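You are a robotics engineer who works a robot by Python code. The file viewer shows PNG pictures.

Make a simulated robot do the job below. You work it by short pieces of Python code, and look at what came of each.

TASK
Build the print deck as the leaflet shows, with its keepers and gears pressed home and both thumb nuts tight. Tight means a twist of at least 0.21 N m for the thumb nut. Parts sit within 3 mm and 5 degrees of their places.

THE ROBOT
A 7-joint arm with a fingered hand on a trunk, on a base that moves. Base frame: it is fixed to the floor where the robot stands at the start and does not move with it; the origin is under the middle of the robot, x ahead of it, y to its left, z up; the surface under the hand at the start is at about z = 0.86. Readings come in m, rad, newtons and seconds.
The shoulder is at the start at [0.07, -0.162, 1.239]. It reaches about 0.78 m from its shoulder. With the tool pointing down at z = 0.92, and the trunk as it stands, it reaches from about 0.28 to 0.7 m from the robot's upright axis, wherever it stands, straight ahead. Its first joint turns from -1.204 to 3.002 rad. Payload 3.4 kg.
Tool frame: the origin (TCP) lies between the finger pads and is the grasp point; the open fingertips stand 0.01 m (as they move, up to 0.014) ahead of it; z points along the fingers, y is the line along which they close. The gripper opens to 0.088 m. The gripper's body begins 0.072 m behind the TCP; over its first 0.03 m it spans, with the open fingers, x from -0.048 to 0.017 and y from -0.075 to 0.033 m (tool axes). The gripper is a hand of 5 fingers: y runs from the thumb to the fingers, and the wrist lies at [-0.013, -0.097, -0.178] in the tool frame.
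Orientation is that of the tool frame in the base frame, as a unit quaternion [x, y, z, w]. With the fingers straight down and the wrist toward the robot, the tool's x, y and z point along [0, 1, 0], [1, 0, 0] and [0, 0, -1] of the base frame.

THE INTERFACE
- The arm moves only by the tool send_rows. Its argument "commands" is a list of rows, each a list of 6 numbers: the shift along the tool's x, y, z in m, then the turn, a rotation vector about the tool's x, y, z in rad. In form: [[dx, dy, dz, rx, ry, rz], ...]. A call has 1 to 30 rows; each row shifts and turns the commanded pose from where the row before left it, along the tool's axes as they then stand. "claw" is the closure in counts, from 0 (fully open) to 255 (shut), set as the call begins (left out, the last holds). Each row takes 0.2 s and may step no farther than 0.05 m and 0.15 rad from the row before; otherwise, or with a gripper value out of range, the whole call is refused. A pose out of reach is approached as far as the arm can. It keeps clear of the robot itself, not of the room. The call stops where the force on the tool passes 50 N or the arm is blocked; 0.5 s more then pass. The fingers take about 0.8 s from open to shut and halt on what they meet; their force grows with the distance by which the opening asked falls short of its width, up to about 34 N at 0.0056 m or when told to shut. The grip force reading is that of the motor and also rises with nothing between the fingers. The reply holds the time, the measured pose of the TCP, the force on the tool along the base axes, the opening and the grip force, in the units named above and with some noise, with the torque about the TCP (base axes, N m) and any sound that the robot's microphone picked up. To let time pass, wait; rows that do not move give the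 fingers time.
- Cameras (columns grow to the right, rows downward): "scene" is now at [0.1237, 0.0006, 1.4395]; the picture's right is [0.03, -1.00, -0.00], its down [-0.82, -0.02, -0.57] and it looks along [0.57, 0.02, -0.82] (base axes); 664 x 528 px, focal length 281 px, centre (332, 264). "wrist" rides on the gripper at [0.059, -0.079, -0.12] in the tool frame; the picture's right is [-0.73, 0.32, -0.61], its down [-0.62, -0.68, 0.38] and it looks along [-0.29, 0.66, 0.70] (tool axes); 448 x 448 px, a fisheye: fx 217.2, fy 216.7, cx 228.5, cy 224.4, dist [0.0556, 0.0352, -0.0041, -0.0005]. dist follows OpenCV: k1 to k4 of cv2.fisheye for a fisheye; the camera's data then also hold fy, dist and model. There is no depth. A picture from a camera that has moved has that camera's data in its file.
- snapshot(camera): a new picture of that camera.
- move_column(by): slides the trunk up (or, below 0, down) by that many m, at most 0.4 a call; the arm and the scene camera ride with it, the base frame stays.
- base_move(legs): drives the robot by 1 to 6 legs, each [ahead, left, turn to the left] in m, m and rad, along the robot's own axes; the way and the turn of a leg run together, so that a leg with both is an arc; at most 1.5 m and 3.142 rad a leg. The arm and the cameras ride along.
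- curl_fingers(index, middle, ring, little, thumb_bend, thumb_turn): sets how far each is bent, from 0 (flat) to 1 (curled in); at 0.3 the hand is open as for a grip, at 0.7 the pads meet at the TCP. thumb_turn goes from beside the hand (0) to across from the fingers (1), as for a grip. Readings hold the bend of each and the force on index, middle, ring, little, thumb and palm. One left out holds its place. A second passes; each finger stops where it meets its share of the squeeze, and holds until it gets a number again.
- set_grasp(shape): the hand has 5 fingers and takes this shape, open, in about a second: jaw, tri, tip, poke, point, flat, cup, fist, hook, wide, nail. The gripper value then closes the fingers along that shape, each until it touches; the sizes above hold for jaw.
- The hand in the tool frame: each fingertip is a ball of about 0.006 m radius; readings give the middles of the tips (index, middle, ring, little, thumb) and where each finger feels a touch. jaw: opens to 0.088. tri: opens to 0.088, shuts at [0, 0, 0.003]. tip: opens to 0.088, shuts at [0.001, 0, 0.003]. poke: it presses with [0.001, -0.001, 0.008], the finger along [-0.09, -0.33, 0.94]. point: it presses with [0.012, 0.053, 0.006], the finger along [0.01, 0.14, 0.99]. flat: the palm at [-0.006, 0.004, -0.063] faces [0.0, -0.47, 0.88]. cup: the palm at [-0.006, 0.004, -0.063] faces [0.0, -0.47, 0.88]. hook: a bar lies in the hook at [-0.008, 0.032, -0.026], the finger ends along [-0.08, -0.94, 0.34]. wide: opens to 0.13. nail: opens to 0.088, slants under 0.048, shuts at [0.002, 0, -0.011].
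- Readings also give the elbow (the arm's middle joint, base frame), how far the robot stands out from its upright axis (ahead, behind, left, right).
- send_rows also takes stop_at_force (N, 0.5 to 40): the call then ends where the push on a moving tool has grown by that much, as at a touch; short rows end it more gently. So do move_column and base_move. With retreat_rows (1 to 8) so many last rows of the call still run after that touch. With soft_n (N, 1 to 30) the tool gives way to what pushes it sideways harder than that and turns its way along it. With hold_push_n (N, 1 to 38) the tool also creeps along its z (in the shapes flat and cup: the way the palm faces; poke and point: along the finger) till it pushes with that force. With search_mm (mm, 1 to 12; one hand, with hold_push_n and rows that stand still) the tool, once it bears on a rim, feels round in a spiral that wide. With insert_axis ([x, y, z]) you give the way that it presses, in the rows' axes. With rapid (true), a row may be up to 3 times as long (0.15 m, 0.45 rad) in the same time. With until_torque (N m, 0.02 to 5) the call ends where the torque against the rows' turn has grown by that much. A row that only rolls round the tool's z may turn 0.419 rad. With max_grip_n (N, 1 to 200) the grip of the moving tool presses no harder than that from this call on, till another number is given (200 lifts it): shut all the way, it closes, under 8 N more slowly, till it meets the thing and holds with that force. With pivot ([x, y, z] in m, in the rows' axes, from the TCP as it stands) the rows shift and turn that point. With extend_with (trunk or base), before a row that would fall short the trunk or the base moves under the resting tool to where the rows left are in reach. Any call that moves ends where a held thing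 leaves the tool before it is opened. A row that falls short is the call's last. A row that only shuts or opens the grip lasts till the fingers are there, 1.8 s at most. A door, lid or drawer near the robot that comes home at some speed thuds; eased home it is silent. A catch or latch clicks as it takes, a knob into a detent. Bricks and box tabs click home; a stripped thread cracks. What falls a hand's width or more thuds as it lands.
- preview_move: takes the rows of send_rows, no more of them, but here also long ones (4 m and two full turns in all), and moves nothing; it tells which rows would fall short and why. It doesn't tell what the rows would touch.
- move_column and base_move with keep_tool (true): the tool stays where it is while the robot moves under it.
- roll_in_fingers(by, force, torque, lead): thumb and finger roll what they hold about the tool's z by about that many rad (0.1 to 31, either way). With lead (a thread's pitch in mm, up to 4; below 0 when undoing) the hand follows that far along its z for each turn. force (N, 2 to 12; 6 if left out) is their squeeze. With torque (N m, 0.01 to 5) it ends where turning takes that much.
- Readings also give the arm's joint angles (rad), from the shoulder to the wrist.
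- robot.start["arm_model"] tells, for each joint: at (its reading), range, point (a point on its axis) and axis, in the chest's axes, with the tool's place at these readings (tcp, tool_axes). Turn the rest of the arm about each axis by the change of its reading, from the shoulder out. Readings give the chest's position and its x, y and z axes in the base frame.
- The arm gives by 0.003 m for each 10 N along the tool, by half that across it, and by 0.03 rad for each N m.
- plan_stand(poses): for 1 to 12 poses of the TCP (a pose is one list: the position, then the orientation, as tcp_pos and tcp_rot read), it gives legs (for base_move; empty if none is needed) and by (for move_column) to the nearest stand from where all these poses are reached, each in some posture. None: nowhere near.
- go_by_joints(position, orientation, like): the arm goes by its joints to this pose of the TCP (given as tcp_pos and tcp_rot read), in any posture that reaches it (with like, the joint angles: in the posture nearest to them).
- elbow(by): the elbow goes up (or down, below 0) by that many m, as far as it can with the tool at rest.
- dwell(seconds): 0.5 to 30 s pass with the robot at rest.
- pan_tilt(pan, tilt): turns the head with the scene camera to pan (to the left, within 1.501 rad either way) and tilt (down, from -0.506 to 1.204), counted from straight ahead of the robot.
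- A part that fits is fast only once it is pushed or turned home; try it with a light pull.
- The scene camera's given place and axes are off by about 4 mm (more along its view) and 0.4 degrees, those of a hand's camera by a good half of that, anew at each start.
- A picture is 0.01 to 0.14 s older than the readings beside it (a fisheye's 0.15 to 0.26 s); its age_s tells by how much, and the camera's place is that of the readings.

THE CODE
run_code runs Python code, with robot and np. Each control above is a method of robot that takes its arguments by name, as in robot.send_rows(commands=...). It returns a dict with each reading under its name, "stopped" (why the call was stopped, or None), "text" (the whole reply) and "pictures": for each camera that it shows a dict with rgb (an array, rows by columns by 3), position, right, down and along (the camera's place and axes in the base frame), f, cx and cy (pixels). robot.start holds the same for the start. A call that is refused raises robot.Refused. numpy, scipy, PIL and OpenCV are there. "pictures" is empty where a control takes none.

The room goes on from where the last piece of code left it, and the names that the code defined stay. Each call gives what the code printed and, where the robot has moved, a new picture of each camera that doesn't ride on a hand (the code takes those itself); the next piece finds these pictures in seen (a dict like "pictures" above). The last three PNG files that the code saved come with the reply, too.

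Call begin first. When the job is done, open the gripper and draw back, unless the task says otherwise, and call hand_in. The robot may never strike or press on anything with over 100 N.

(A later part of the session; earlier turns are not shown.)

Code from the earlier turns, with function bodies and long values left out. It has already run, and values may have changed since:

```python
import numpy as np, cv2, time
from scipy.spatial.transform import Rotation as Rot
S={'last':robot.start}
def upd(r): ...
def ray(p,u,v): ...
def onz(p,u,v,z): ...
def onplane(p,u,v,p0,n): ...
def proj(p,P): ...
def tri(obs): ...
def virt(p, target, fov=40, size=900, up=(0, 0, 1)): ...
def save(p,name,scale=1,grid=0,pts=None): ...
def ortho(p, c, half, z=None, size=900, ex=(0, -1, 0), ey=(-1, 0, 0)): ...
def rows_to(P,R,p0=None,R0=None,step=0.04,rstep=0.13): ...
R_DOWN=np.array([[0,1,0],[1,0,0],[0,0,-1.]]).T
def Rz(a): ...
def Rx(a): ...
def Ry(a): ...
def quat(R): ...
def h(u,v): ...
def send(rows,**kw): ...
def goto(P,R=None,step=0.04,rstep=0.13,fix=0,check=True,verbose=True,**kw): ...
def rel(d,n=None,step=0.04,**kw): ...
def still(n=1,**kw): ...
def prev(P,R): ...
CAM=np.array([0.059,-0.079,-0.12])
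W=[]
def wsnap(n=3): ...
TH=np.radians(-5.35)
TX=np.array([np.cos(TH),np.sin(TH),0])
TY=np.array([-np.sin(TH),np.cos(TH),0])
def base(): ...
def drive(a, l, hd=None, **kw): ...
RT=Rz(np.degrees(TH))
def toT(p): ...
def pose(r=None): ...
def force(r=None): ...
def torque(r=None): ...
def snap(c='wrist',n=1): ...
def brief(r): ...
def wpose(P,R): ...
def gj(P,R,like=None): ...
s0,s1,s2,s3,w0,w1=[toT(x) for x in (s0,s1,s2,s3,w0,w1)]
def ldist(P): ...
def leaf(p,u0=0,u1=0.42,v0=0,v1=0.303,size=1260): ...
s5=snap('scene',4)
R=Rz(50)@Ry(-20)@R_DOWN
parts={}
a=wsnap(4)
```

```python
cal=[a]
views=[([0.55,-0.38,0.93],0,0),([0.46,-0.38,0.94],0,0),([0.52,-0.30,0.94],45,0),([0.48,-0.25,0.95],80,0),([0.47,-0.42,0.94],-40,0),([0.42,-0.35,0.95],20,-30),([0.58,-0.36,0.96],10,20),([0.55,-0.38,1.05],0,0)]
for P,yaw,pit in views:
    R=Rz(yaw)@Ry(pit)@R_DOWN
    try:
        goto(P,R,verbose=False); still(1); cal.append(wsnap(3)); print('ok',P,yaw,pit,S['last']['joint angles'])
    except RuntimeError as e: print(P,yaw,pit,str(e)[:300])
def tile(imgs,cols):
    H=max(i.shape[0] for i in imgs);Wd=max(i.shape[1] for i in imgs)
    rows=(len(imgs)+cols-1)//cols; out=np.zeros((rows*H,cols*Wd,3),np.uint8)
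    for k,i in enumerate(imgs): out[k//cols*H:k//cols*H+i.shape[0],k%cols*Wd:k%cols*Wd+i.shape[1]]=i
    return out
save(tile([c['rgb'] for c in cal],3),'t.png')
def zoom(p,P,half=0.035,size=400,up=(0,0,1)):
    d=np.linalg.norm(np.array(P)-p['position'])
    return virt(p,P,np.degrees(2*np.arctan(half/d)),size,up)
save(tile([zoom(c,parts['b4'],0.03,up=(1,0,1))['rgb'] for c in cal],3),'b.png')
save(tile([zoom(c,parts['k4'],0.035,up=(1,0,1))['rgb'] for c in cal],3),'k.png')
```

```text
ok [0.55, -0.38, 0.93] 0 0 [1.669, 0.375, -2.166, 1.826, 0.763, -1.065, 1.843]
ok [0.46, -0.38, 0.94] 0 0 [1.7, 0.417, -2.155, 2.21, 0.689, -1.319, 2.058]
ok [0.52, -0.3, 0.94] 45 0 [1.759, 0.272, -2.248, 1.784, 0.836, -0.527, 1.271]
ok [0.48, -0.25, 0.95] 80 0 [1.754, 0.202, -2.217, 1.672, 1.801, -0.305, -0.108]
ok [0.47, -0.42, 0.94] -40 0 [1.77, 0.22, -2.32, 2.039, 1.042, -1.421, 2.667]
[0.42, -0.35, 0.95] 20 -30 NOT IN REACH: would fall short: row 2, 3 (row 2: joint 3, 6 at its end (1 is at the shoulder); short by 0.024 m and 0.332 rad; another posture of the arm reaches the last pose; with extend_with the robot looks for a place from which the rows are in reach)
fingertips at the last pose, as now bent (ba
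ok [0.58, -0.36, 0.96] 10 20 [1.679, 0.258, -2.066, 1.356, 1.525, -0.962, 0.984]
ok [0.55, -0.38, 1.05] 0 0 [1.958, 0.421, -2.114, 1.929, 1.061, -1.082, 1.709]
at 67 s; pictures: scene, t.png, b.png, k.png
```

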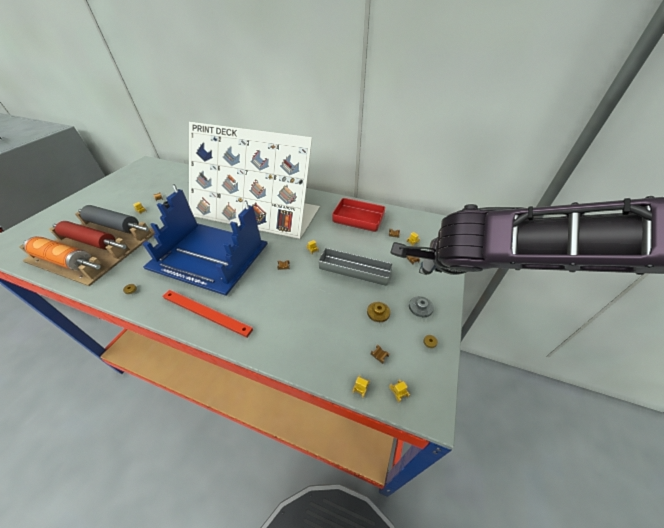

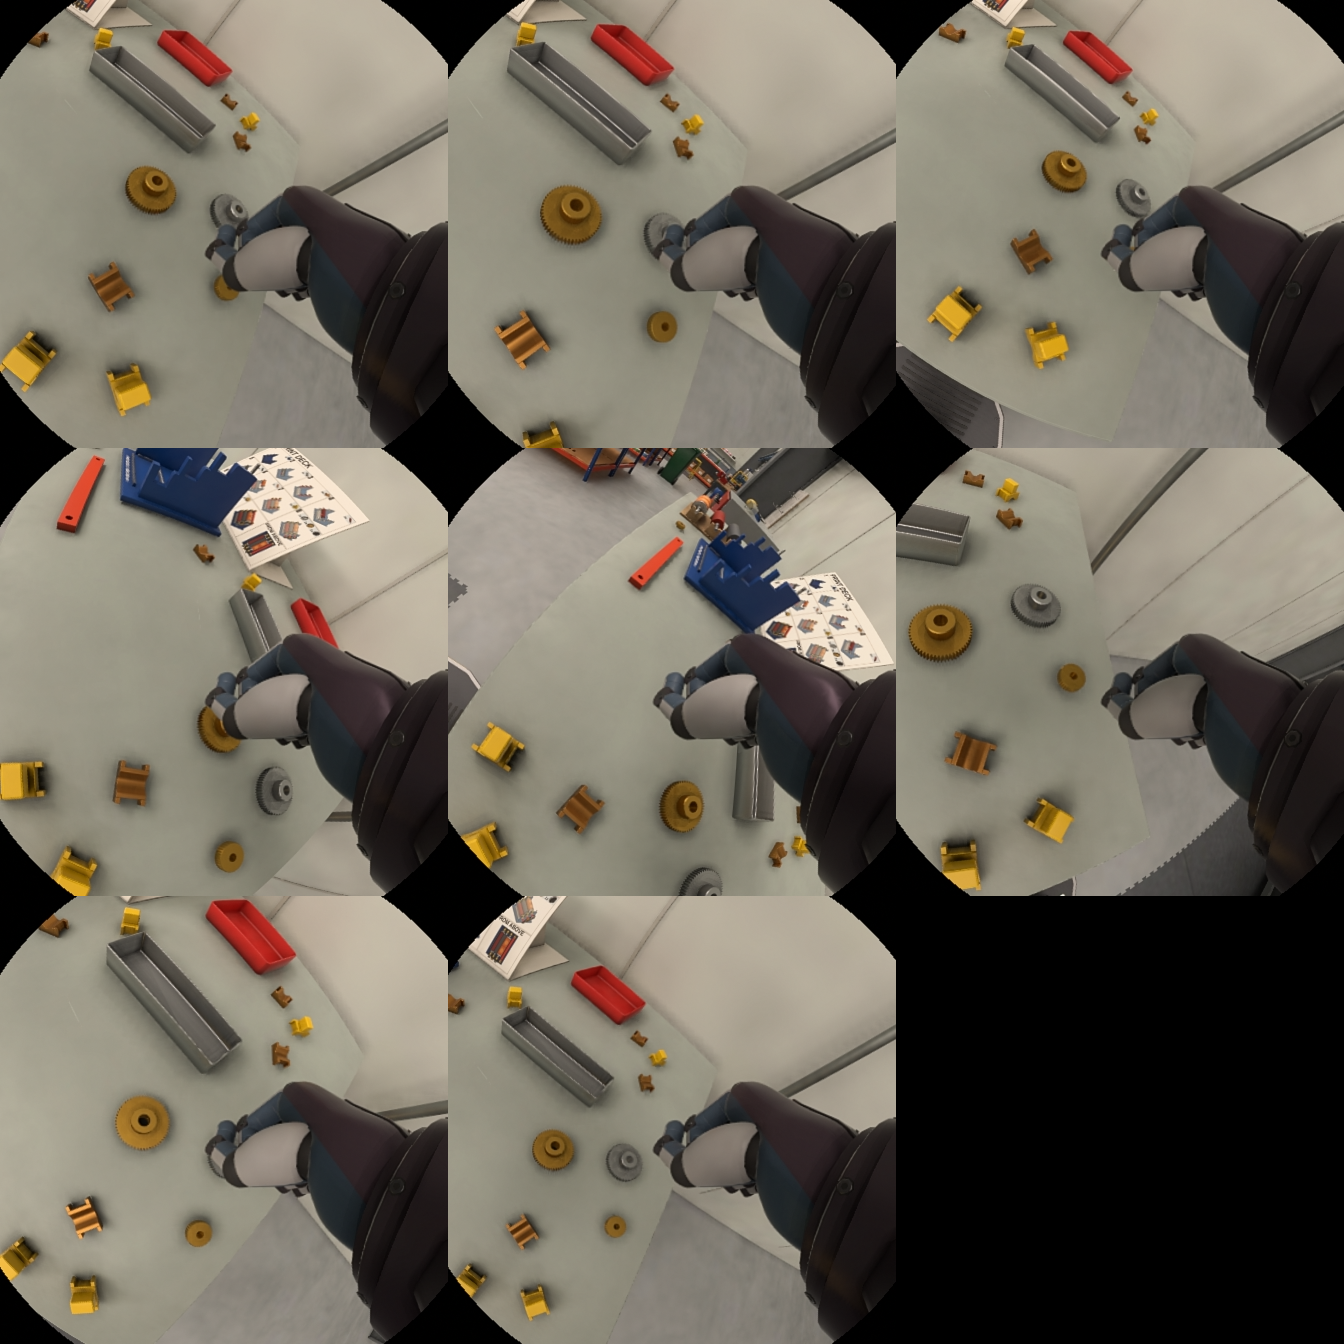

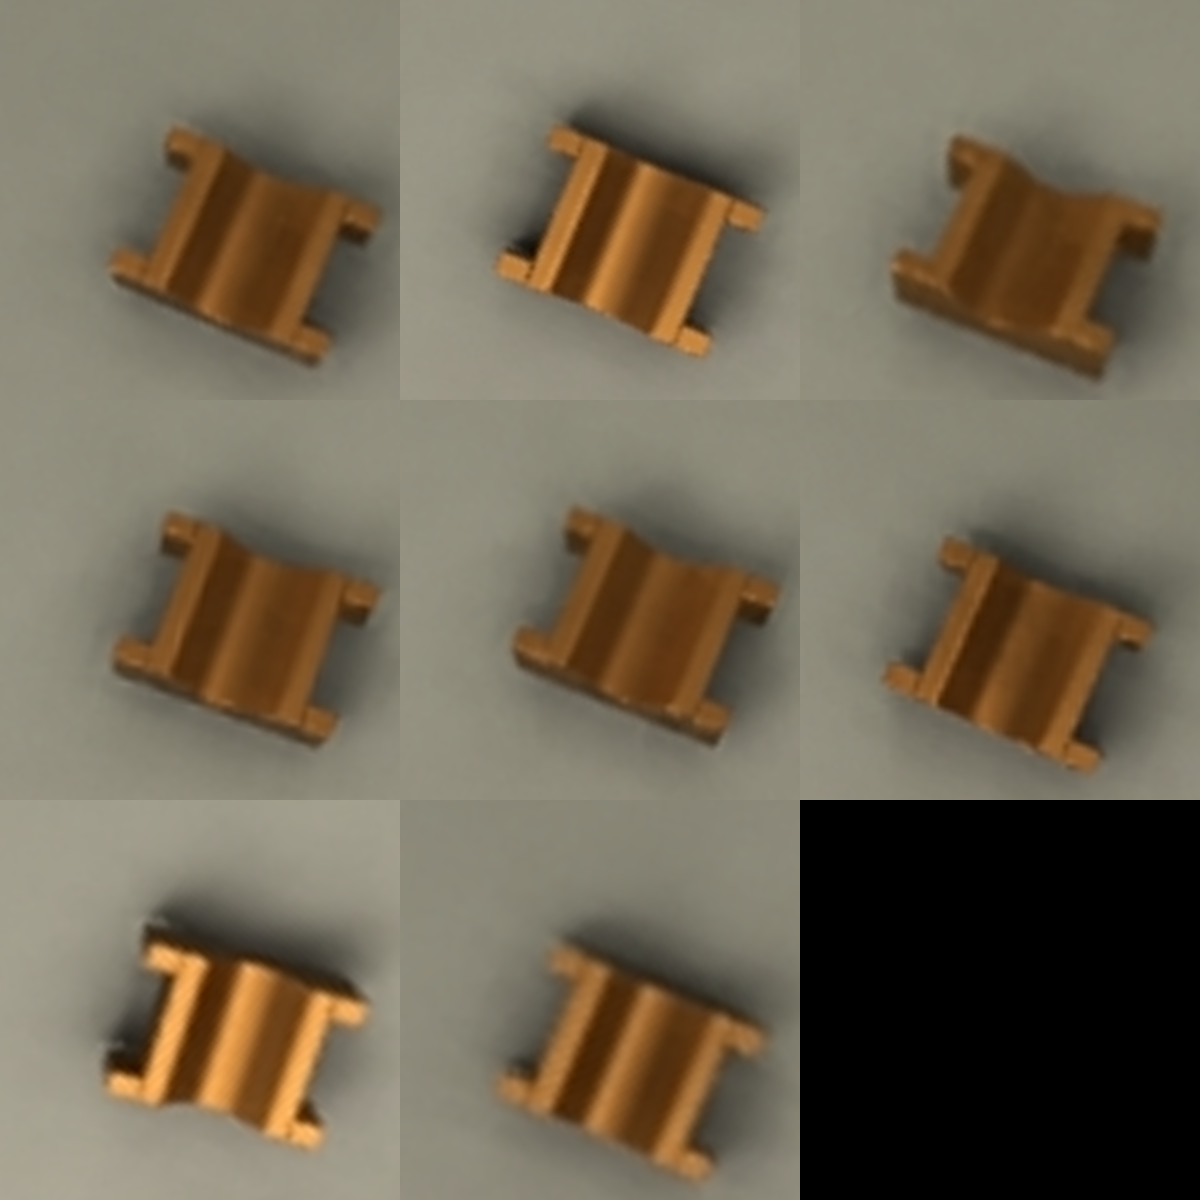

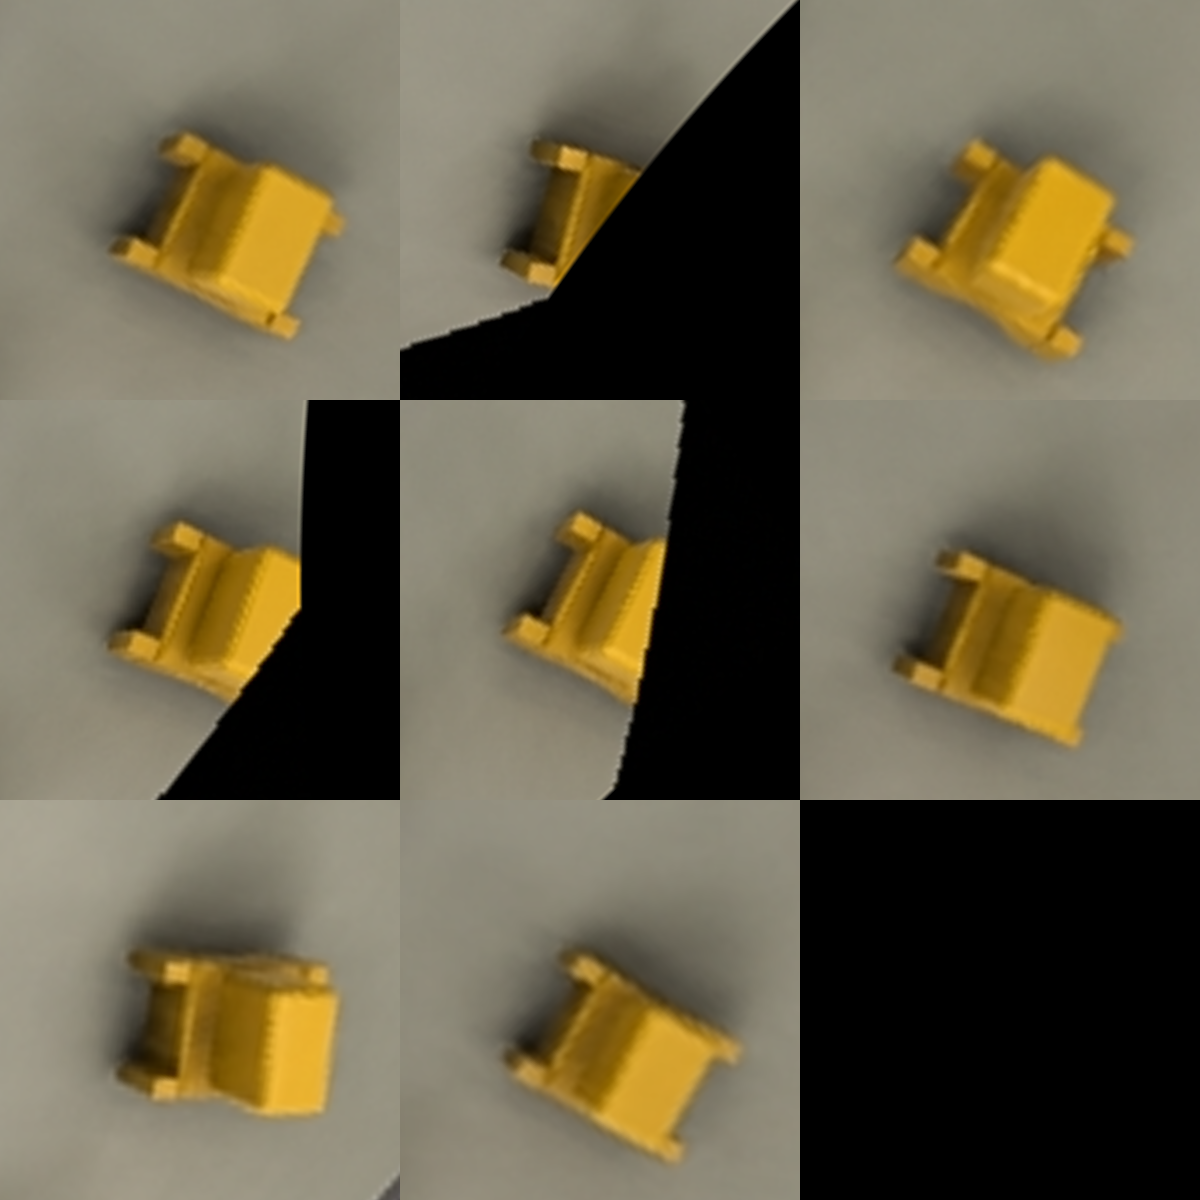

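```python
def lab(img,t):
    img=np.ascontiguousarray(img); cv2.putText(img,str(t),(5,18),cv2.FONT_HERSHEY_SIMPLEX,0.6,(255,255,255),1,cv2.LINE_AA); return img
ims=[]
for P in ([0.571,-0.299,0.885],[0.626,-0.396,0.885],[0.529,-0.43,0.872]):
    for c in cal: ims.append(lab(ortho(c,P,0.02,size=200),c['id']))
save(tile(ims,8),'t.png')
for c in cal[:3]:
    p,R=c['tcp']; print(R.T@(c['position']-p), R.T@c['right'],R.T@c['down'],R.T@c['along'])
```

```text
[ 0.0577 -0.0796 -0.1199] [-0.7251  0.323  -0.6083] [-0.6241 -0.6815  0.3822] [-0.291   0.6567  0.6956]
[ 0.0594 -0.0788 -0.1204] [-0.7264  0.3216 -0.6075] [-0.6228 -0.6817  0.3839] [-0.2907  0.6573  0.6953]
[ 0.0612 -0.0789 -0.1188] [-0.7268  0.3216 -0.607 ] [-0.6224 -0.6823  0.3836] [-0.2908  0.6565  0.696 ]
at 67 s; pictures: t.png
```

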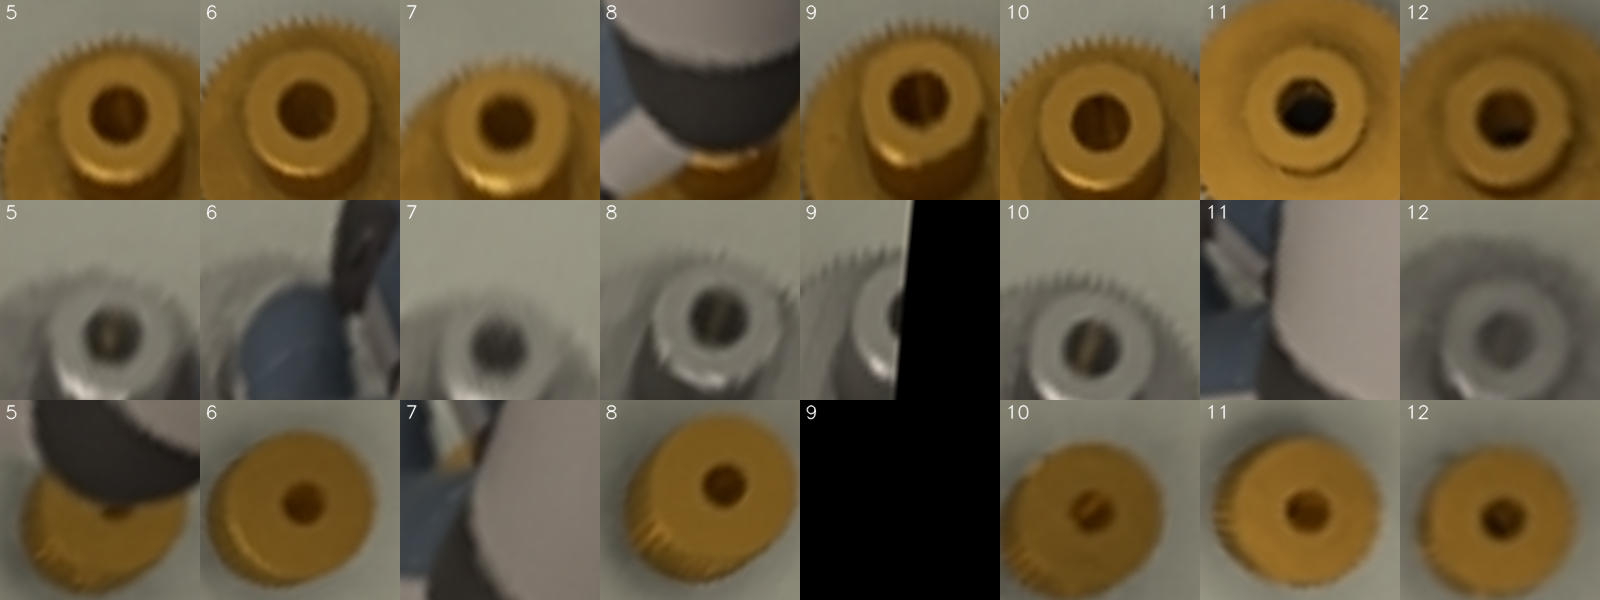

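```python
def probe(n=8):
    for i in range(n):
        r=still(1); c=toT(robot.snapshot(camera='wrist')['pictures']['wrist']); p,R=pose()
        print(r['clock'],p,r['tcp_rot'],R.T@(c['position']-p),r['chest position'],r['robot x, y, heading'])
probe(5)
r=rel([0,0.05,0]); print(brief(r)); probe(8)
```

```text
66.8 [ 0.5504 -0.3817  1.0486] [0.74, 0.672, 0.003, 0.001] [ 0.0607 -0.0795 -0.122 ] [-0.0039, -0.3554, 1.2414] [-0.0085, -0.3532, -0.091]
67.1 [ 0.5504 -0.3817  1.0486] [0.74, 0.672, 0.003, 0.001] [ 0.0605 -0.0796 -0.122 ] [-0.004, -0.3555, 1.2414] [-0.0085, -0.3532, -0.091]
67.4 [ 0.5504 -0.3817  1.0486] [0.74, 0.672, 0.003, 0.001] [ 0.0606 -0.0796 -0.122 ] [-0.0039, -0.3554, 1.2414] [-0.0085, -0.3532, -0.091]
67.7 [ 0.5504 -0.3817  1.0486] [0.74, 0.672, 0.003, 0.001] [ 0.0606 -0.0796 -0.122 ] [-0.0039, -0.3554, 1.2414] [-0.0085, -0.3532, -0.091]
68.0 [ 0.5504 -0.3817  1.0485] [0.74, 0.672, 0.003, 0.001] [ 0.0606 -0.0796 -0.1221] [-0.0039, -0.3554, 1.2414] [-0.0085, -0.3532, -0.091]
pos [ 0.5495 -0.3311  1.0488] F [ 0.4 -0.2  0. ] T [-0.01 -0.    0.01] w 0.0807 ff 0.0 stop None
69.3 [ 0.549  -0.3311  1.0494] [0.74, 0.673, 0.0, 0.001] [ 0.0594 -0.079  -0.1202] [-0.0027, -0.3554, 1.2416] [-0.0085, -0.3532, -0.091]
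69.6 [ 0.549  -0.3314  1.0495] [0.74, 0.673, 0.0, 0.001] [ 0.0594 -0.0791 -0.1202] [-0.0028, -0.3556, 1.2416] [-0.0085, -0.3532, -0.091]
69.9 [ 0.5491 -0.3313  1.0495] [0.74, 0.673, 0.0, 0.001] [ 0.0594 -0.0791 -0.1202] [-0.0028, -0.3556, 1.2416] [-0.0085, -0.3532, -0.091]
70.2 [ 0.5491 -0.3314  1.0495] [0.74, 0.673, 0.0, 0.001] [ 0.0595 -0.0791 -0.1202] [-0.0028, -0.3556, 1.2416] [-0.0085, -0.3532, -0.091]
70.5 [ 0.5491 -0.3314  1.0495] [0.74, 0.673, 0.0, 0.001] [ 0.0594 -0.0791 -0.1202] [-0.0028, -0.3556, 1.2416] [-0.0085, -0.3532, -0.091]
70.8 [ 0.5491 -0.3314  1.0494] [0.74, 0.673, 0.0, 0.001] [ 0.0595 -0.0791 -0.1203] [-0.0028, -0.3556, 1.2416] [-0.0085, -0.3532, -0.091]
71.1 [ 0.5491 -0.3313  1.0494] [0.74, 0.673, 0.0, 0.001] [ 0.0594 -0.0791 -0.1203] [-0.0028, -0.3556, 1.2416] [-0.0085, -0.3532, -0.091]
71.4 [ 0.5491 -0.3313  1.0494] [0.74, 0.673, 0.0, 0.001] [ 0.0594 -0.0791 -0.1203] [-0.0028, -0.3556, 1.2416] [-0.0085, -0.3532, -0.091]
at 71 s; pictures: scene
```

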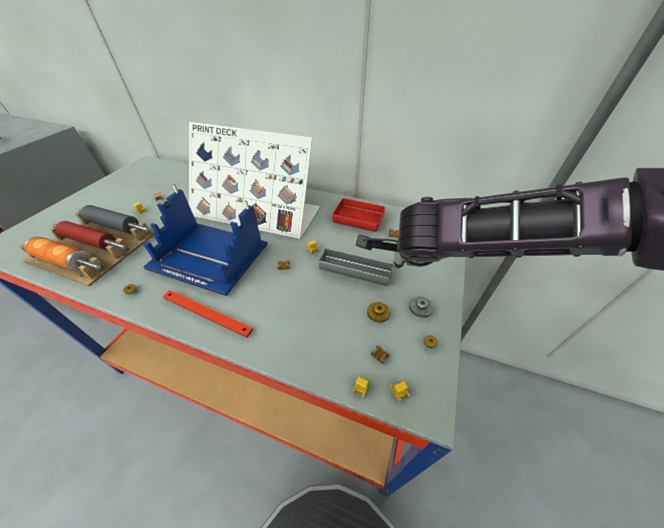

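```python
from scipy.optimize import least_squares, minimize
from scipy.ndimage import map_coordinates, gaussian_filter
def findcirc(p,P,rad,search=0.008,sign=1,ex=(0,-1,0),ey=(-1,0,0),ch=None):
    # circle edge (inside darker if sign=1) on plane through P
    half=search+rad+0.003; N=int(2*half/0.0001)+1
    im=ortho(p,P,half,size=N,ex=ex,ey=ey).astype(float); g=im.mean(2) if ch is None else im@np.array(ch,float); k=2*half/(N-1)
    g=gaussian_filter(g,2)
    an=np.linspace(0,2*np.pi,72,endpoint=False)
    def sc(x):
        u=N//2+x[0]; v=N//2+x[1]; r=x[2]
        o=map_coordinates(g,[v+(r+6)*np.sin(an),u+(r+6)*np.cos(an)],order=1,mode='nearest'); i=map_coordinates(g,[v+(r-6)*np.sin(an),u+(r-6)*np.cos(an)],order=1,mode='nearest')
        d=sign*(o-i); return -np.mean(np.sign(d)*np.sqrt(np.abs(d)))
    s=int(search/k); best=min(((sc((a,b,rad/k)),a,b) for a in range(-s,s+1,6) for b in range(-s,s+1,6)))
    x=minimize(sc,[best[1],best[2],rad/k],method='Nelder-Mead',options=dict(initial_simplex=np.array([best[1],best[2],rad/k])+np.vstack([np.zeros(3),3*np.eye(3)]),xatol=0.05,fatol=1e-3))
    X=np.array(P)+(N//2+x.x[0]-(N-1)/2)*k*np.array(ex)+(N//2+x.x[1]-(N-1)/2)*k*np.array(ey)
    return X,x.x[2]*k,-x.fun
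obs=[]
F0=[[0.568,-0.301,0.885],[0.620,-0.397,0.885],[0.527,-0.432,0.872]]
vis=[[5,6,7,9,10,11,12],[5,7,8,10,12],[6,8,10,11,12]]
for j,(P,rad) in enumerate(zip(F0,[0.006,0.006,0.0042])):
    for i in vis[j]:
        X,rr,q=findcirc(W[i],P,rad); obs.append((i,j,proj(W[i],X))); print(j,i,X,round(rr,4),round(q,1))
for c in cal:
    p,R=c['tcp']; print(c['id'],R.T@(c['position']-p), np.abs(c['rgb'][260:300,230:330].astype(float)-cal[0]['rgb'][260:300,230:330]).mean())
```

```text
0 5 [ 0.5679 -0.3029  0.885 ] 0.0059 6.4
0 6 [ 0.5689 -0.3004  0.885 ] 0.0059 6.3
0 7 [ 0.5662 -0.3003  0.885 ] 0.0058 5.7
0 9 [ 0.5711 -0.303   0.885 ] 0.0059 6.2
0 10 [ 0.5663 -0.2992  0.885 ] 0.0059 7.0
0 11 [ 0.5695 -0.3001  0.885 ] 0.0059 7.6
0 12 [ 0.5671 -0.3002  0.885 ] 0.006 6.0
1 5 [ 0.6187 -0.3986  0.885 ] 0.0058 5.6
1 7 [ 0.6163 -0.3958  0.885 ] 0.0056 5.1
1 8 [ 0.6222 -0.3997  0.885 ] 0.0059 6.0
1 10 [ 0.6161 -0.3943  0.885 ] 0.0058 6.1
1 12 [ 0.6178 -0.3972  0.885 ] 0.0058 4.1
2 6 [ 0.5282 -0.4308  0.872 ] 0.0042 4.8
2 8 [ 0.5318 -0.4349  0.872 ] 0.0043 5.8
2 10 [ 0.5266 -0.4285  0.872 ] 0.0042 4.3
2 11 [ 0.5267 -0.4316  0.872 ] 0.0044 5.6
2 12 [ 0.5251 -0.4307  0.872 ] 0.0043 5.3
5 [ 0.0577 -0.0796 -0.1199] 0.0
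6 [ 0.0594 -0.0788 -0.1204] 3.496166666666667
7 [ 0.0612 -0.0789 -0.1188] 3.8348333333333335
8 [ 0.0581 -0.0787 -0.1216] 5.52175
9 [ 0.0604 -0.0788 -0.1189] 11.672916666666667
10 [ 0.0571 -0.0785 -0.1197] 8.200666666666667
11 [ 0.0587 -0.079  -0.1207] 22.89891666666667
12 [ 0.0606 -0.0796 -0.1219] 4.43675
at 71 s; pictures: none, as the robot has not moved
```

```python
CR0=np.array([[-0.7262,0.3220,-0.6075],[-0.6230,-0.6818,0.3834],[-0.2908,0.6568,0.6957]]).T
CR0=Rot.from_matrix(CR0).as_matrix()
def camR(p): return np.stack([p['right'],p['down'],p['along']],1)
def corr(p,x,mode=0):
    q=dict(p); Rc=Rot.from_matrix(camR(p)).as_matrix(); Rt=Rc@CR0.T
    if mode==0: o=p['position']
    elif mode==1: o=p['tcp'][0]+Rt@CAM
    q['position']=o+Rt@x[:3]; Rn=Rt@Rot.from_rotvec(x[3:6]).as_matrix()@CR0
    q['right'],q['down'],q['along']=Rn.T
    return q
for mode in (0,1):
    def res(x):
        return np.concatenate([proj(corr(W[i],x,mode),x[6+3*j:9+3*j])-uv for i,j,uv in obs]+[x[:3]/0.003*0.3,x[3:6]/0.005*0.3])
    s=least_squares(res,np.concatenate([np.zeros(6),np.ravel(F0)]),x_scale=0.001)
    print(mode,s.x[:6],s.x[6:].reshape(-1,3),np.sqrt(np.mean(s.fun[:-6]**2))); print(s.fun[:-6].round(1))
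```

```text
0 [ 0.0008  0.0006  0.0025 -0.0109  0.0047 -0.0095] [[ 0.5715 -0.2978  0.8815]
 [ 0.6221 -0.3941  0.8833]
 [ 0.5294 -0.4257  0.8752]] 0.6259500987455291
[-1.8 -0.5 -0.5  0.8  0.7  0.9  0.8 -0.5 -0.1 -0.9  0.8  0.5  0.6  0.3 -1.  -0.3  0.9  0.5 -0.4 -0.2  0.3 -0.6  0.   0.3  0.2  0.7 -0.6 -0.6 -0.1 -0.6  0.3
  0.4 -0.  -0.4]
1 [-0.0001  0.0028  0.001  -0.0047  0.0082 -0.0076] [[ 0.5715 -0.2986  0.8847]
 [ 0.6232 -0.3945  0.8835]
 [ 0.5302 -0.426   0.8753]] 0.5620888396030768
[-0.7  0.  -0.5 -0.1 -0.6 -0.7  0.3  0.4  0.9 -0.   0.5  0.7 -0.3 -0.7 -0.5  0.5 -0.7 -0.5  0.9  0.3  0.7  0.4 -0.4 -0.8 -0.4  0.3  0.3  0.1  0.4  0.5  0.6
  0.1 -0.7 -1.1]
at 71 s; pictures: none, as the robot has not moved
```

```python
goto([0.56,-0.35,0.95],R_DOWN); 
def test(d):
    r=rel(d); r=still(1); c=wsnap(1); p,R=pose()
    X,rr,q=findcirc(c,[0.569,-0.30,0.885],0.006,search=0.005)
    X2,rr,q=findcirc(c,[0.528,-0.431,0.872],0.0042,search=0.005)
    print(np.array(d)*1000,'tcp',(p*1000).round(1),'cam',(c['position']*1000).round(1),'off',((R.T@(c['position']-p)-CAM)*1000).round(1),'hole',(X[:2]*1000).round(1),(X2[:2]*1000).round(1),'rot',(Rot.from_matrix(camR(c)@CR0.T@R_DOWN.T).as_rotvec()*1000).round(1),(Rot.from_matrix(R@R_DOWN.T).as_rotvec()*1000).round(1))
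for d in [[0,0,0],[0,0.002,0],[0,0.002,0],[0,0.002,0],[0,0.01,0],[0,-0.002,0],[0,-0.002,0],[0,-0.002,0],[0,-0.01,0],[0.002,0,0],[0.002,0,0],[0.01,0,0],[-0.002,0,0],[-0.002,0,0],[-0.01,0,0],[0,0,0.002],[0,0,0.01],[0,0,-0.002],[0,0,-0.01]]: test(d)
```

```text
goto pos [ 0.561  -0.3497  0.95  ] F [ 0.3  0.2 -0.8] T [ 0.03 -0.03 -0.02] w 0.0807 ff 0.1 stop None
[0 0 0] tcp [ 560.7 -349.6  950.1] cam [ 481.3 -289.3 1070.9] off [ 1.1 -0.4 -1. ] hole [ 567.9 -299.2] [ 526.3 -431.6] rot [-0.  -0.9 -0.8] [-1.3 -1.5 -1.4]
[0. 2. 0.] tcp [ 562.1 -348.3  949.8] cam [ 482.2 -287.8 1071.1] off [ 1.4 -1.  -1.3] hole [ 568.8 -299. ] [ 527.5 -430.9] rot [ 2.3 -2.6  1.5] [ 0.   0.  -1.4]
[0. 2. 0.] tcp [ 560.7 -345.8  950.6] cam [ 480.8 -285.5 1070.5] off [ 1.  -0.8 -0.1] hole [ 567.  -299.4] [ 525.6 -430.9] rot [ 1.4 -1.8 -0.5] [-1.3 -1.5 -1.4]
[0. 2. 0.] tcp [ 560.9 -343.5  950.3] cam [ 481.9 -284.5 1070.8] off [-0.3  0.2 -0.7] hole [ 568.4 -300.3] [ 526.7 -432.1] rot [ 3.  -2.  -0.6] [-1.3 -1.5 -1.4]
[ 0. 10.  0.] tcp [ 561.8 -334.1  950.7] cam [ 481.7 -272.9 1071.5] off [ 1.9 -1.  -1. ] hole [ 568.7 -298.6] [ 526.8 -431. ] rot [ 2.2 -2.9 -1.3] [-1.3 -1.5 -1.4]
[ 0. -2.  0.] tcp [ 561.5 -336.   951.3] cam [ 481.1 -275.1 1070.7] off [ 1.6 -1.3  0.4] hole [ 567.2 -299.5] [ 525.5 -431.9] rot [ 0.1 -0.8 -1. ] [-1.3 -1.5 -1.4]
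[ 0. -2.  0.] tcp [ 562.5 -338.4  951.5] cam [ 481.4 -276.8 1070.2] off [ 2.3 -2.   1.1] hole [ 567.7 -298.9] [ 526.4 -430.5] rot [ 2.5 -3.7  0.8] [-1.3 -1.5 -1.4]
[ 0. -2.  0.] tcp [ 560.6 -339.9  949.9] cam [ 481.  -279.9 1069.9] off [ 0.8 -0.6 -0.2] hole [ 567.3 -299.5] [ 525.9 -431.2] rot [ 2.2 -1.5 -1.2] [-1.3 -1.5 -1.4]
[  0. -10.   0.] tcp [ 562.  -349.8  949.6] cam [ 480.4 -289.4 1070.9] off [ 1.2 -2.5 -1.5] hole [ 567.2 -299.7] [ 525.8 -431.5] rot [ 1.1 -2.3  0.3] [-1.3 -1.5 -1.4]
[2. 0. 0.] tcp [ 563.9 -349.5  950.5] cam [ 483.4 -290.4 1070. ] off [-0.1 -1.5  0.3] hole [ 568. -301.] [ 526.7 -432.6] rot [ 0.2 -1.3  0.5] [-1.3 -1.5 -1.4]
[2. 0. 0.] tcp [ 567.1 -349.3  950.8] cam [ 485.  -289.9 1071.3] off [ 0.3 -3.2 -0.5] hole [ 568.8 -299.5] [ 527.  -431.5] rot [ 3.  -4.3 -0.1] [ 0.   0.  -1.4]
[10.  0.  0.] tcp [ 576.  -350.2  950.5] cam [ 495.6 -288.8 1070.4] off [ 2.1 -1.3 -0.1] hole [ 568.4 -298.6] [ 526.6 -430.4] rot [ 0.9 -2.7  0.9] [-1.3 -1.5 -1.4]
[-2.  0.  0.] tcp [ 572.4 -348.6  950.8] cam [ 492.7 -289.1 1071.1] off [ 0.3 -0.6 -0.5] hole [ 568.3 -299.4] [ 526.5 -431. ] rot [ 1.8 -3.6  0.4] [-1.3 -1.5 -1.4]
[-2.  0.  0.] tcp [ 571.4 -348.8  950.6] cam [ 491.9 -289.6 1071.9] off [-0.  -0.4 -1.5] hole [ 569.  -299.8] [ 527.1 -431.9] rot [ 2.8 -1.4  0. ] [-1.3 -1.5 -1.4]
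[-10.   0.   0.] tcp [ 563.1 -348.   950.8] cam [ 482.7 -289.3 1071.9] off [-0.5 -1.3 -1.3] hole [ 569.2 -299.8] [ 527.5 -432.1] rot [ 1.4 -2.2 -0.3] [-1.3 -1.5 -1.4]
[0. 0. 2.] tcp [ 562.4 -348.9  952. ] cam [ 480.  -290.1 1073. ] off [-0.5 -3.2 -1.2] hole [ 567.1 -300.1] [ 525.5 -431.8] rot [ 2.9 -4.2 -0.5] [-1.3 -1.5 -1.4]
[ 0.  0. 10.] tcp [ 561.6 -348.5  964.1] cam [ 481.  -289.1 1084. ] off [ 0.2 -1.8  0.1] hole [ 568.  -300.5] [ 526.2 -432.9] rot [-0.9 -0.5 -1.2] [ 0.   0.  -1.4]
[ 0.  0. -2.] tcp [ 561.2 -349.5  960.8] cam [ 482.3 -289.8 1082. ] off [ 0.4  0.2 -1.4] hole [ 569.4 -300.1] [ 527.8 -432.1] rot [ 2.3 -2.   0.1] [-1.3 -1.5 -1.4]
[  0.   0. -10.] tcp [ 561.7 -349.8  950.1] cam [ 481.1 -289.7 1070.5] off [ 0.8 -1.5 -0.6] hole [ 567.3 -299.7] [ 526.2 -431.4] rot [ 0.8 -1.5  1. ] [-1.3 -1.5 -1.4]
at 90 s; pictures: scene
```

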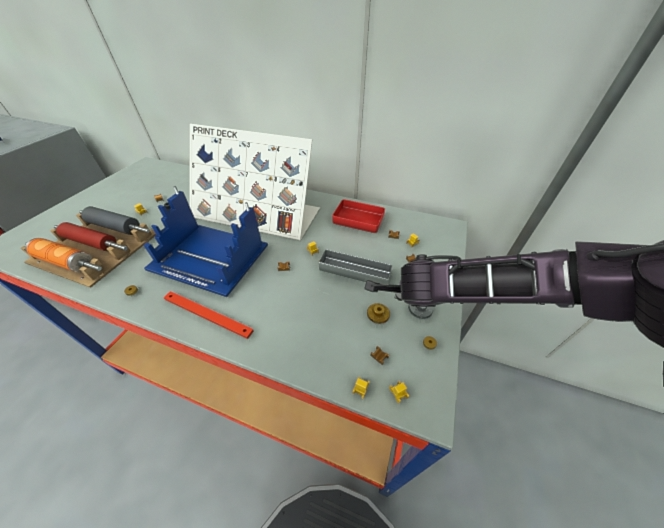

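```python
ds=np.cumsum([[0,0,0],[0,0.002,0],[0,0.002,0],[0,0.002,0],[0,0.01,0],[0,-0.002,0],[0,-0.002,0],[0,-0.002,0],[0,-0.01,0],[0.002,0,0],[0.002,0,0],[0.01,0,0],[-0.002,0,0],[-0.002,0,0],[-0.01,0,0],[0,0,0.002],[0,0,0.01],[0,0,-0.002],[0,0,-0.01]],0)
ws=W[-19:]
c0=np.mean([w['position']-d for w,d in zip(ws,ds)],0); t0=np.mean([w['tcp'][0]-d for w,d in zip(ws,ds)],0)
Rm=Rot.from_matrix([camR(w) for w in ws]).mean().as_matrix(); Rt=Rot.from_matrix([w['tcp'][1] for w in ws]).mean().as_matrix()
print(c0,t0,Rt.T@(c0-t0)); print((Rt.T@Rm).T)
for w,d in zip(ws,ds):
    c=dict(w); c['position']=c0+d; c['right'],c['down'],c['along']=Rm.T
    X,rr,q=findcirc(c,[0.568,-0.30,0.885],0.006,search=0.002)
    X2,rr,q=findcirc(c,[0.5265,-0.4315,0.872],0.0042,search=0.002)
    print(d*1000,(X[:2]*1000).round(2),(X2[:2]*1000).round(2))
```

```text
[ 0.4813 -0.2895  1.071 ] [ 0.5617 -0.3495  0.9506] [ 0.0597 -0.0803 -0.1206]
[[-0.7274  0.3223 -0.6058]
 [-0.6228 -0.6807  0.3857]
 [-0.288   0.6579  0.6959]]
[0. 0. 0.] [ 568.26 -299.04] [ 526.71 -431.43]
[0. 2. 0.] [ 567.73 -298.97] [ 526.3  -430.79]
[0. 4. 0.] [ 567.8  -299.37] [ 526.33 -431.16]
[0. 6. 0.] [ 567.96 -299.54] [ 526.34 -431.66]
[ 0. 16.  0.] [ 567.91 -299.18] [ 526.33 -431.35]
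[ 0. 14.  0.] [ 567.98 -299.56] [ 526.24 -432.02]
[ 0. 12.  0.] [ 567.65 -299.95] [ 526.09 -432.08]
[ 0. 10.  0.] [ 568.32 -299.3 ] [ 526.83 -431.85]
[0. 0. 0.] [ 568.15 -299.84] [ 526.71 -431.61]
[2. 0. 0.] [ 568.59 -299.95] [ 526.9  -432.03]
[4. 0. 0.] [ 568.54 -299.36] [ 526.89 -431.18]
[14.  0.  0.] [ 568.25 -299.3 ] [ 526.23 -431.29]
[12.  0.  0.] [ 568.56 -299.93] [ 526.76 -431.42]
[10.  0.  0.] [ 568.22 -299.92] [ 526.52 -431.58]
[0. 0. 0.] [ 567.43 -299.97] [ 526.01 -431.62]
[0. 0. 2.] [ 567.95 -299.71] [ 526.43 -431.54]
[ 0.  0. 12.] [ 568.34 -300.3 ] [ 526.84 -431.88]
[ 0.  0. 10.] [ 568.07 -299.95] [ 526.63 -431.42]
[0. 0. 0.] [ 567.9  -299.48] [ 526.52 -431.38]
at 90 s; pictures: none, as the robot has not moved
```

```python
lib5=r'''
def mpose(r=None):
    r=r or S['last']
    return RT.T@np.array(r['tcp_pos'],float), RT.T@Rot.from_quat(r['tcp_rot']).as_matrix()
E={}
def ereset():
    p,R=mpose(); E.update(p=p,R=R,var=0.7e-3**2,lastm=p.copy())
def pose(r=None):
    if r is not None: return mpose(r)
    return E['p'].copy(),E['R'].copy()
def eupdate(meas=True):
    p,R=mpose(); inn=p-E['p']; rv=Rot.from_matrix(E['R'].T@R).as_rotvec()
    E['inn']=inn; E['rinn']=rv
    F=np.linalg.norm(force()-E.get('F0',0)); T=np.linalg.norm(torque())
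    if F>2.5 or not meas: return
    if np.linalg.norm(inn)>0.004 or np.linalg.norm(rv)>0.02:
        print('  [pose filter reset: off by',inn.round(4),rv.round(3),']'); ereset(); return
    if np.linalg.norm(p-E['lastm'])>0.0005:
        K=E['var']/(E['var']+0.75e-3**2); E['p']=E['p']+K*inn; E['var']*=(1-K)
        E['R']=E['R']@Rot.from_rotvec(0.3*rv).as_matrix()
    E['lastm']=p
def send(rows,meas=True,**kw):
    r=None
    rows=[[float(x) for x in q] for q in rows]
    for i in range(0,len(rows),30):
        rr=rows[i:i+30]
        r=upd(robot.send_rows(commands=rr,**kw))
        special=any(k in kw for k in ('soft_n','hold_push_n','pivot','extend_with'))
        if r['stopped'] or special or 'fell short' in r['text'] or 'falls short' in r['text']:
            ereset()
            if 'short' in r['text'] and not r['stopped']: print('  [short]',r['text'][-400:])
        else:
            L=0
            for q in rr:
                E['p']=E['p']+E['R']@np.array(q[:3]); E['R']=E['R']@Rot.from_rotvec(q[3:]).as_matrix(); L+=np.linalg.norm(q[:3])+0.2*np.linalg.norm(q[3:])
            E['var']+=(min(L,0.3)*0.0007)**2
            eupdate(meas)
        if r['stopped']: break
    return r
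def jiggle(n=4,d=(0,0,0.003)):
    for i in range(n//2):
        rel(d); rel(-np.array(d))
def brief(r):
    return 'est %s meas-est %s F %s T %s w %s ff %s stop %s'%(E['p'],((mpose(r)[0]-E['p'])*1000).round(1),force(r).round(1),torque(r).round(2),r['gripper_width'],r['finger_force'],r['stopped'])
def goto(P,R=None,step=0.04,rstep=0.13,check=True,verbose=True,**kw):
    if R is None: R=pose()[1]
    rows=rows_to(P,R,step=step,rstep=rstep)
    if check and (np.linalg.norm(np.array(P)-E['p'])>0.02 or Rot.from_matrix(E['R'].T@R).magnitude()>0.05):
        t=robot.preview_move(commands=rows if len(rows)<=30 else rows_to(P,R,step=0.1,rstep=0.3))['text']
        if not t.startswith('every row is in reach'):
            raise RuntimeError('NOT IN REACH: '+t.split('fingertips')[0])
    r=send(rows,**kw)
    if verbose: print('goto',brief(r))
    if r['stopped'] and 'stop_at_force' not in kw: raise RuntimeError('STOPPED: '+r['text'])
    return r
HE={'t':np.array([0.0597,-0.0803,-0.1206]),'R':Rot.from_matrix(np.array([[-0.7274,0.3223,-0.6058],[-0.6228,-0.6807,0.3857],[-0.288,0.6579,0.6959]]).T).as_matrix()}
def setcam(p,t=None,Rc=None):
    q=dict(p); P,R=p['tcp']
    q['position']=P+R@(HE['t'] if t is None else t)
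    q['right'],q['down'],q['along']=(R@(HE['R'] if Rc is None else Rc)).T
    return q
def intool(p):
    q=dict(p); q['tcp']=(np.zeros(3),np.eye(3)); return setcam(q)
def wsnap(n=3):
    p=snap('wrist',n); p['raw']={k:p[k] for k in ('position','right','down','along')}
    p['tcp']=pose(); p['meas']=mpose(); p['id']=len(W); p['q']=S['last']['joint angles']; p['tips']=np.array(S['last']['fingertips'])
    p=setcam(p); W.append(p); return p
_drive=drive
def drive(a,l,hd=None,**kw):
    x,y,t=base(); hd=TH if hd is None else hd
    tgt=a*TX+l*TY; d=tgt[:2]-[x,y]
    legs=[]
    if abs(hd-t)>0.015:
        legs.append([0,0,float(hd-t)]); t=hd
    legs.append([float(d[0]*np.cos(t)+d[1]*np.sin(t)),float(-d[0]*np.sin(t)+d[1]*np.cos(t)),0])
    r=upd(robot.base_move(legs=legs,**kw)); b=base(); ereset()
    print('drive',r['stopped'],'a,l,hd',round(b[:2]@TX[:2],4),round(b[:2]@TY[:2],4),round(np.degrees(b[2]),2),brief(r))
    if r['stopped']: raise RuntimeError(r['text'])
    return r
def gj(P,R,like=None):
    w=wpose(P,R); kw={} if like is None else dict(like=[float(x) for x in like])
    r=upd(robot.go_by_joints(position=w[:3],orientation=w[3:],**kw)); ereset(); print('gj',brief(r),r['joint angles']); return r
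def col(by,**kw):
    r=upd(robot.move_column(by=float(by),**kw)); ereset(); print('col',brief(r),r['chest position']); return r
def shape(s):
    return upd(robot.set_grasp(shape=s))
'''
open('lib5.py','w').write(lib5); exec(lib5)
ereset(); E['p']=t0+ds[-1]; E['var']=0.2e-3**2
cal=[]
views=[([0.56,-0.35,0.93],0,0),([0.48,-0.33,0.94],0,0),([0.60,-0.42,0.94],0,0),([0.62,-0.36,0.94],30,0),([0.58,-0.27,0.94],45,0),([0.58,-0.30,0.94],80,0),([0.55,-0.28,1.02],70,0),([0.52,-0.44,0.94],-40,0),([0.55,-0.46,1.0],-35,0),([0.60,-0.36,0.95],10,20),([0.62,-0.38,0.96],0,-20),([0.66,-0.40,1.0],-20,-30),([0.58,-0.38,1.1],0,0),([0.57,-0.35,0.96],0,0,20),([0.58,-0.36,0.96],0,0,-25),([0.56,-0.35,0.93],0,0)]
for v in views:
    P,yaw,pit=v[:3]; rol=v[3] if len(v)>3 else 0
    R=Rz(yaw)@Ry(pit)@Rx(rol)@R_DOWN
    try:
        goto(P,R,verbose=False); i1=E['inn'].copy(); jiggle(2); cal.append(wsnap(2)); print('ok',v,(i1*1000).round(1),(E['inn']*1000).round(1),(E['rinn']*1000).round(1))
    except RuntimeError as e: print(v,str(e)[:200])
ims=[]
for P in F0:
    for c in cal: ims.append(lab(ortho(c,P,0.02,size=100),c['id']))
save(tile(ims,len(cal)),'t.png')
```

```text
ok ([0.56, -0.35, 0.93], 0, 0) [-0.5  0.2 -0.1] [-0.5  2.   0.2] [-0.7 -0.7  0.7]
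ok ([0.48, -0.33, 0.94], 0, 0) [ 0.2  0.6 -1.9] [-1.  -0.9  0.4] [ 2.2  0.6 -3.5]
ok ([0.6, -0.42, 0.94], 0, 0) [-0.1 -0.6 -1.2] [-0.2 -0.2 -0.3] [0.2 2.1 1. ]
ok ([0.62, -0.36, 0.94], 30, 0) [-0.  -0.1 -0.6] [ 1.2 -1.1 -0.7] [-3.5  2.3 -1.2]
ok ([0.58, -0.27, 0.94], 45, 0) [ 0.2 -0.2  0. ] [-0.9  0.4  0.2] [ 1.1 -0.   2.4]
ok ([0.58, -0.3, 0.94], 80, 0) [-2.  -0.6 -1.2] [ 0.2 -0.7 -0.3] [ 0.4  2.9 -0.1]
ok ([0.55, -0.28, 1.02], 70, 0) [-1.9  0.1 -0.7] [ 0.5 -0.1 -0.4] [-0.6 -2.5 -1.8]
ok ([0.52, -0.44, 0.94], -40, 0) [-0.4 -0.3  1.7] [-0.5  1.4  0.6] [ 2.  -0.7 -1. ]
ok ([0.55, -0.46, 1.0], -35, 0) [-0.4  0.1  0.3] [-0.1 -0.7  1.9] [0.5 0.3 0.9]
ok ([0.6, -0.36, 0.95], 10, 20) [-1.   1.2 -0.2] [ 0.8 -0.4  0.5] [-1.9 -1.2 -0.2]
ok ([0.62, -0.38, 0.96], 0, -20) [-0.4 -0.1  1. ] [-0.  -0.3 -0.5] [ 1.2  0.9 -1.2]
ok ([0.66, -0.4, 1.0], -20, -30) [-0.1 -0.7  0.2] [-0.3 -0.8  0.2] [ 1.1 -2.4  0.2]
ok ([0.58, -0.38, 1.1], 0, 0) [ 0.7 -0.  -1. ] [0.  0.2 0.3] [ 0.5 -3.5  2.1]
ok ([0.57, -0.35, 0.96], 0, 0, 20) [-0.4  0.8  0.4] [-0.4 -0.4 -0.4] [-0.  -0.5  0. ]
ok ([0.58, -0.36, 0.96], 0, 0, -25) [-0.2  0.5 -0.4] [ 1.3  0.1 -0.5] [ 1.7  3.6 -0.7]
ok ([0.56, -0.35, 0.93], 0, 0) [ 1.2 -0.  -0.4] [-0.5  0.4 -1.2] [-2.1 -0.6  0. ]
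at 133 s; pictures: scene, t.png
```

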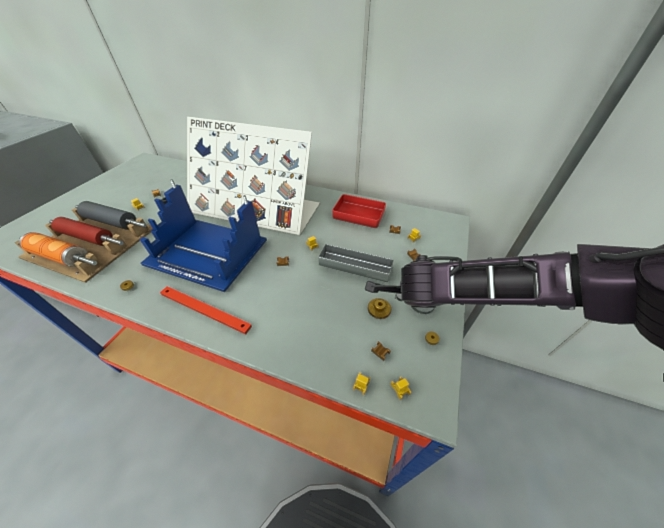

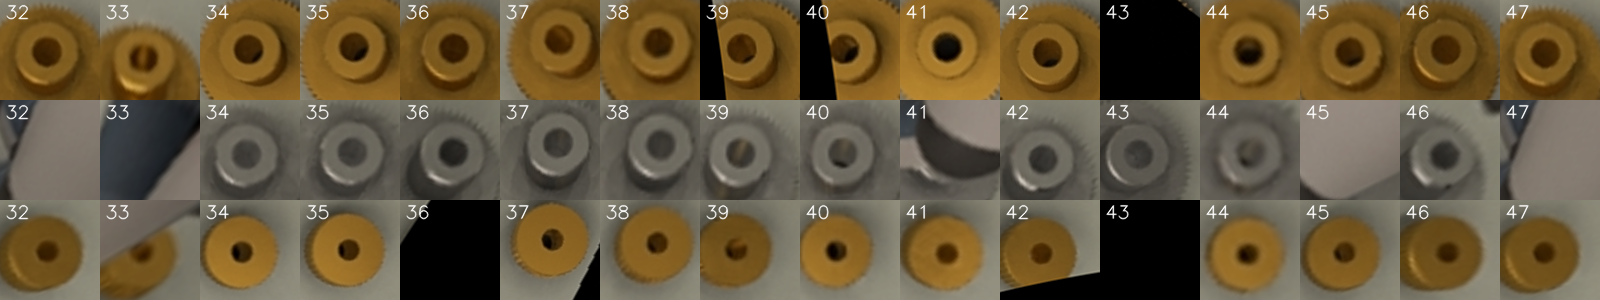

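```python
obs=[]
vis=[[32,33,34,35,36,37,38,41,42,44,45,46,47],[34,35,36,37,38,39,40,42,43,46],[32,34,35,37,38,39,40,41,42,44,45,46,47]]
for j,(P,rad) in enumerate(zip(F0,[0.006,0.006,0.0042])):
    for i in vis[j]:
        X,rr,q=findcirc(W[i],P,rad); obs.append((i,j,proj(W[i],X)))
        if abs(rr-rad)>0.0004: print('odd',j,i,X,round(rr,4),round(q,1))
t0_=HE['t'].copy(); R0_=HE['R'].copy()
def res(x):
    Rc=Rot.from_rotvec(x[3:6]).as_matrix()@R0_
    return np.concatenate([proj(setcam(W[i],t0_+x[:3],Rc),x[6+3*j:9+3*j])-uv for i,j,uv in obs]+[x[:3]/0.003*0.3,x[3:6]/0.005*0.3])
s=least_squares(res,np.concatenate([np.zeros(6),np.ravel(F0)]),x_scale=0.001)
print(s.x[:6],s.x[6:].reshape(-1,3),np.sqrt(np.mean(s.fun[:-6]**2))); print(s.fun[:-6].round(1))
C=np.linalg.inv(s.jac.T@s.jac)*np.mean(s.fun**2); print(np.sqrt(np.diag(C))*1000)
```

```text
[-0.0001  0.0033  0.0007 -0.0061  0.0033 -0.0056] [[ 0.5731 -0.2987  0.8815]
 [ 0.6243 -0.3956  0.882 ]
 [ 0.5309 -0.4279  0.8733]] 0.3710513546408198
[-0.4  0.1  0.9  0.5  0.2  0.2 -0.3  0.1  0.1 -0.2 -0.1 -0.1  0.2  0.2  0.6  0.6  0.1 -0.5 -0.2  0.1 -0.5 -0.2 -0.9 -0.4  0.5  0.1  0.4  0.4  0.1  0.1  0.4
 -0.  -0.1  0.1  0.  -0.4 -0.3  0.4 -0.4  0.1  0.5 -0.1 -0.3 -0.  -0.1 -0.2 -0.5 -0.1  0.5  0.2  0.   0.2 -0.8  0.2  0.4 -0.7 -0.1  0.3 -0.3  0.2  0.8  0.1
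  0.2 -0.5 -0.8 -0.3 -0.1 -0.  -0.2 -0.3  0.6 -0.1]
[0.3409 0.3573 0.3384 1.5491 1.4749 1.2341 0.2024 0.1704 0.4206 0.3415 0.2584 0.6096 0.1624 0.2697 0.5372]
at 133 s; pictures: none, as the robot has not moved
```

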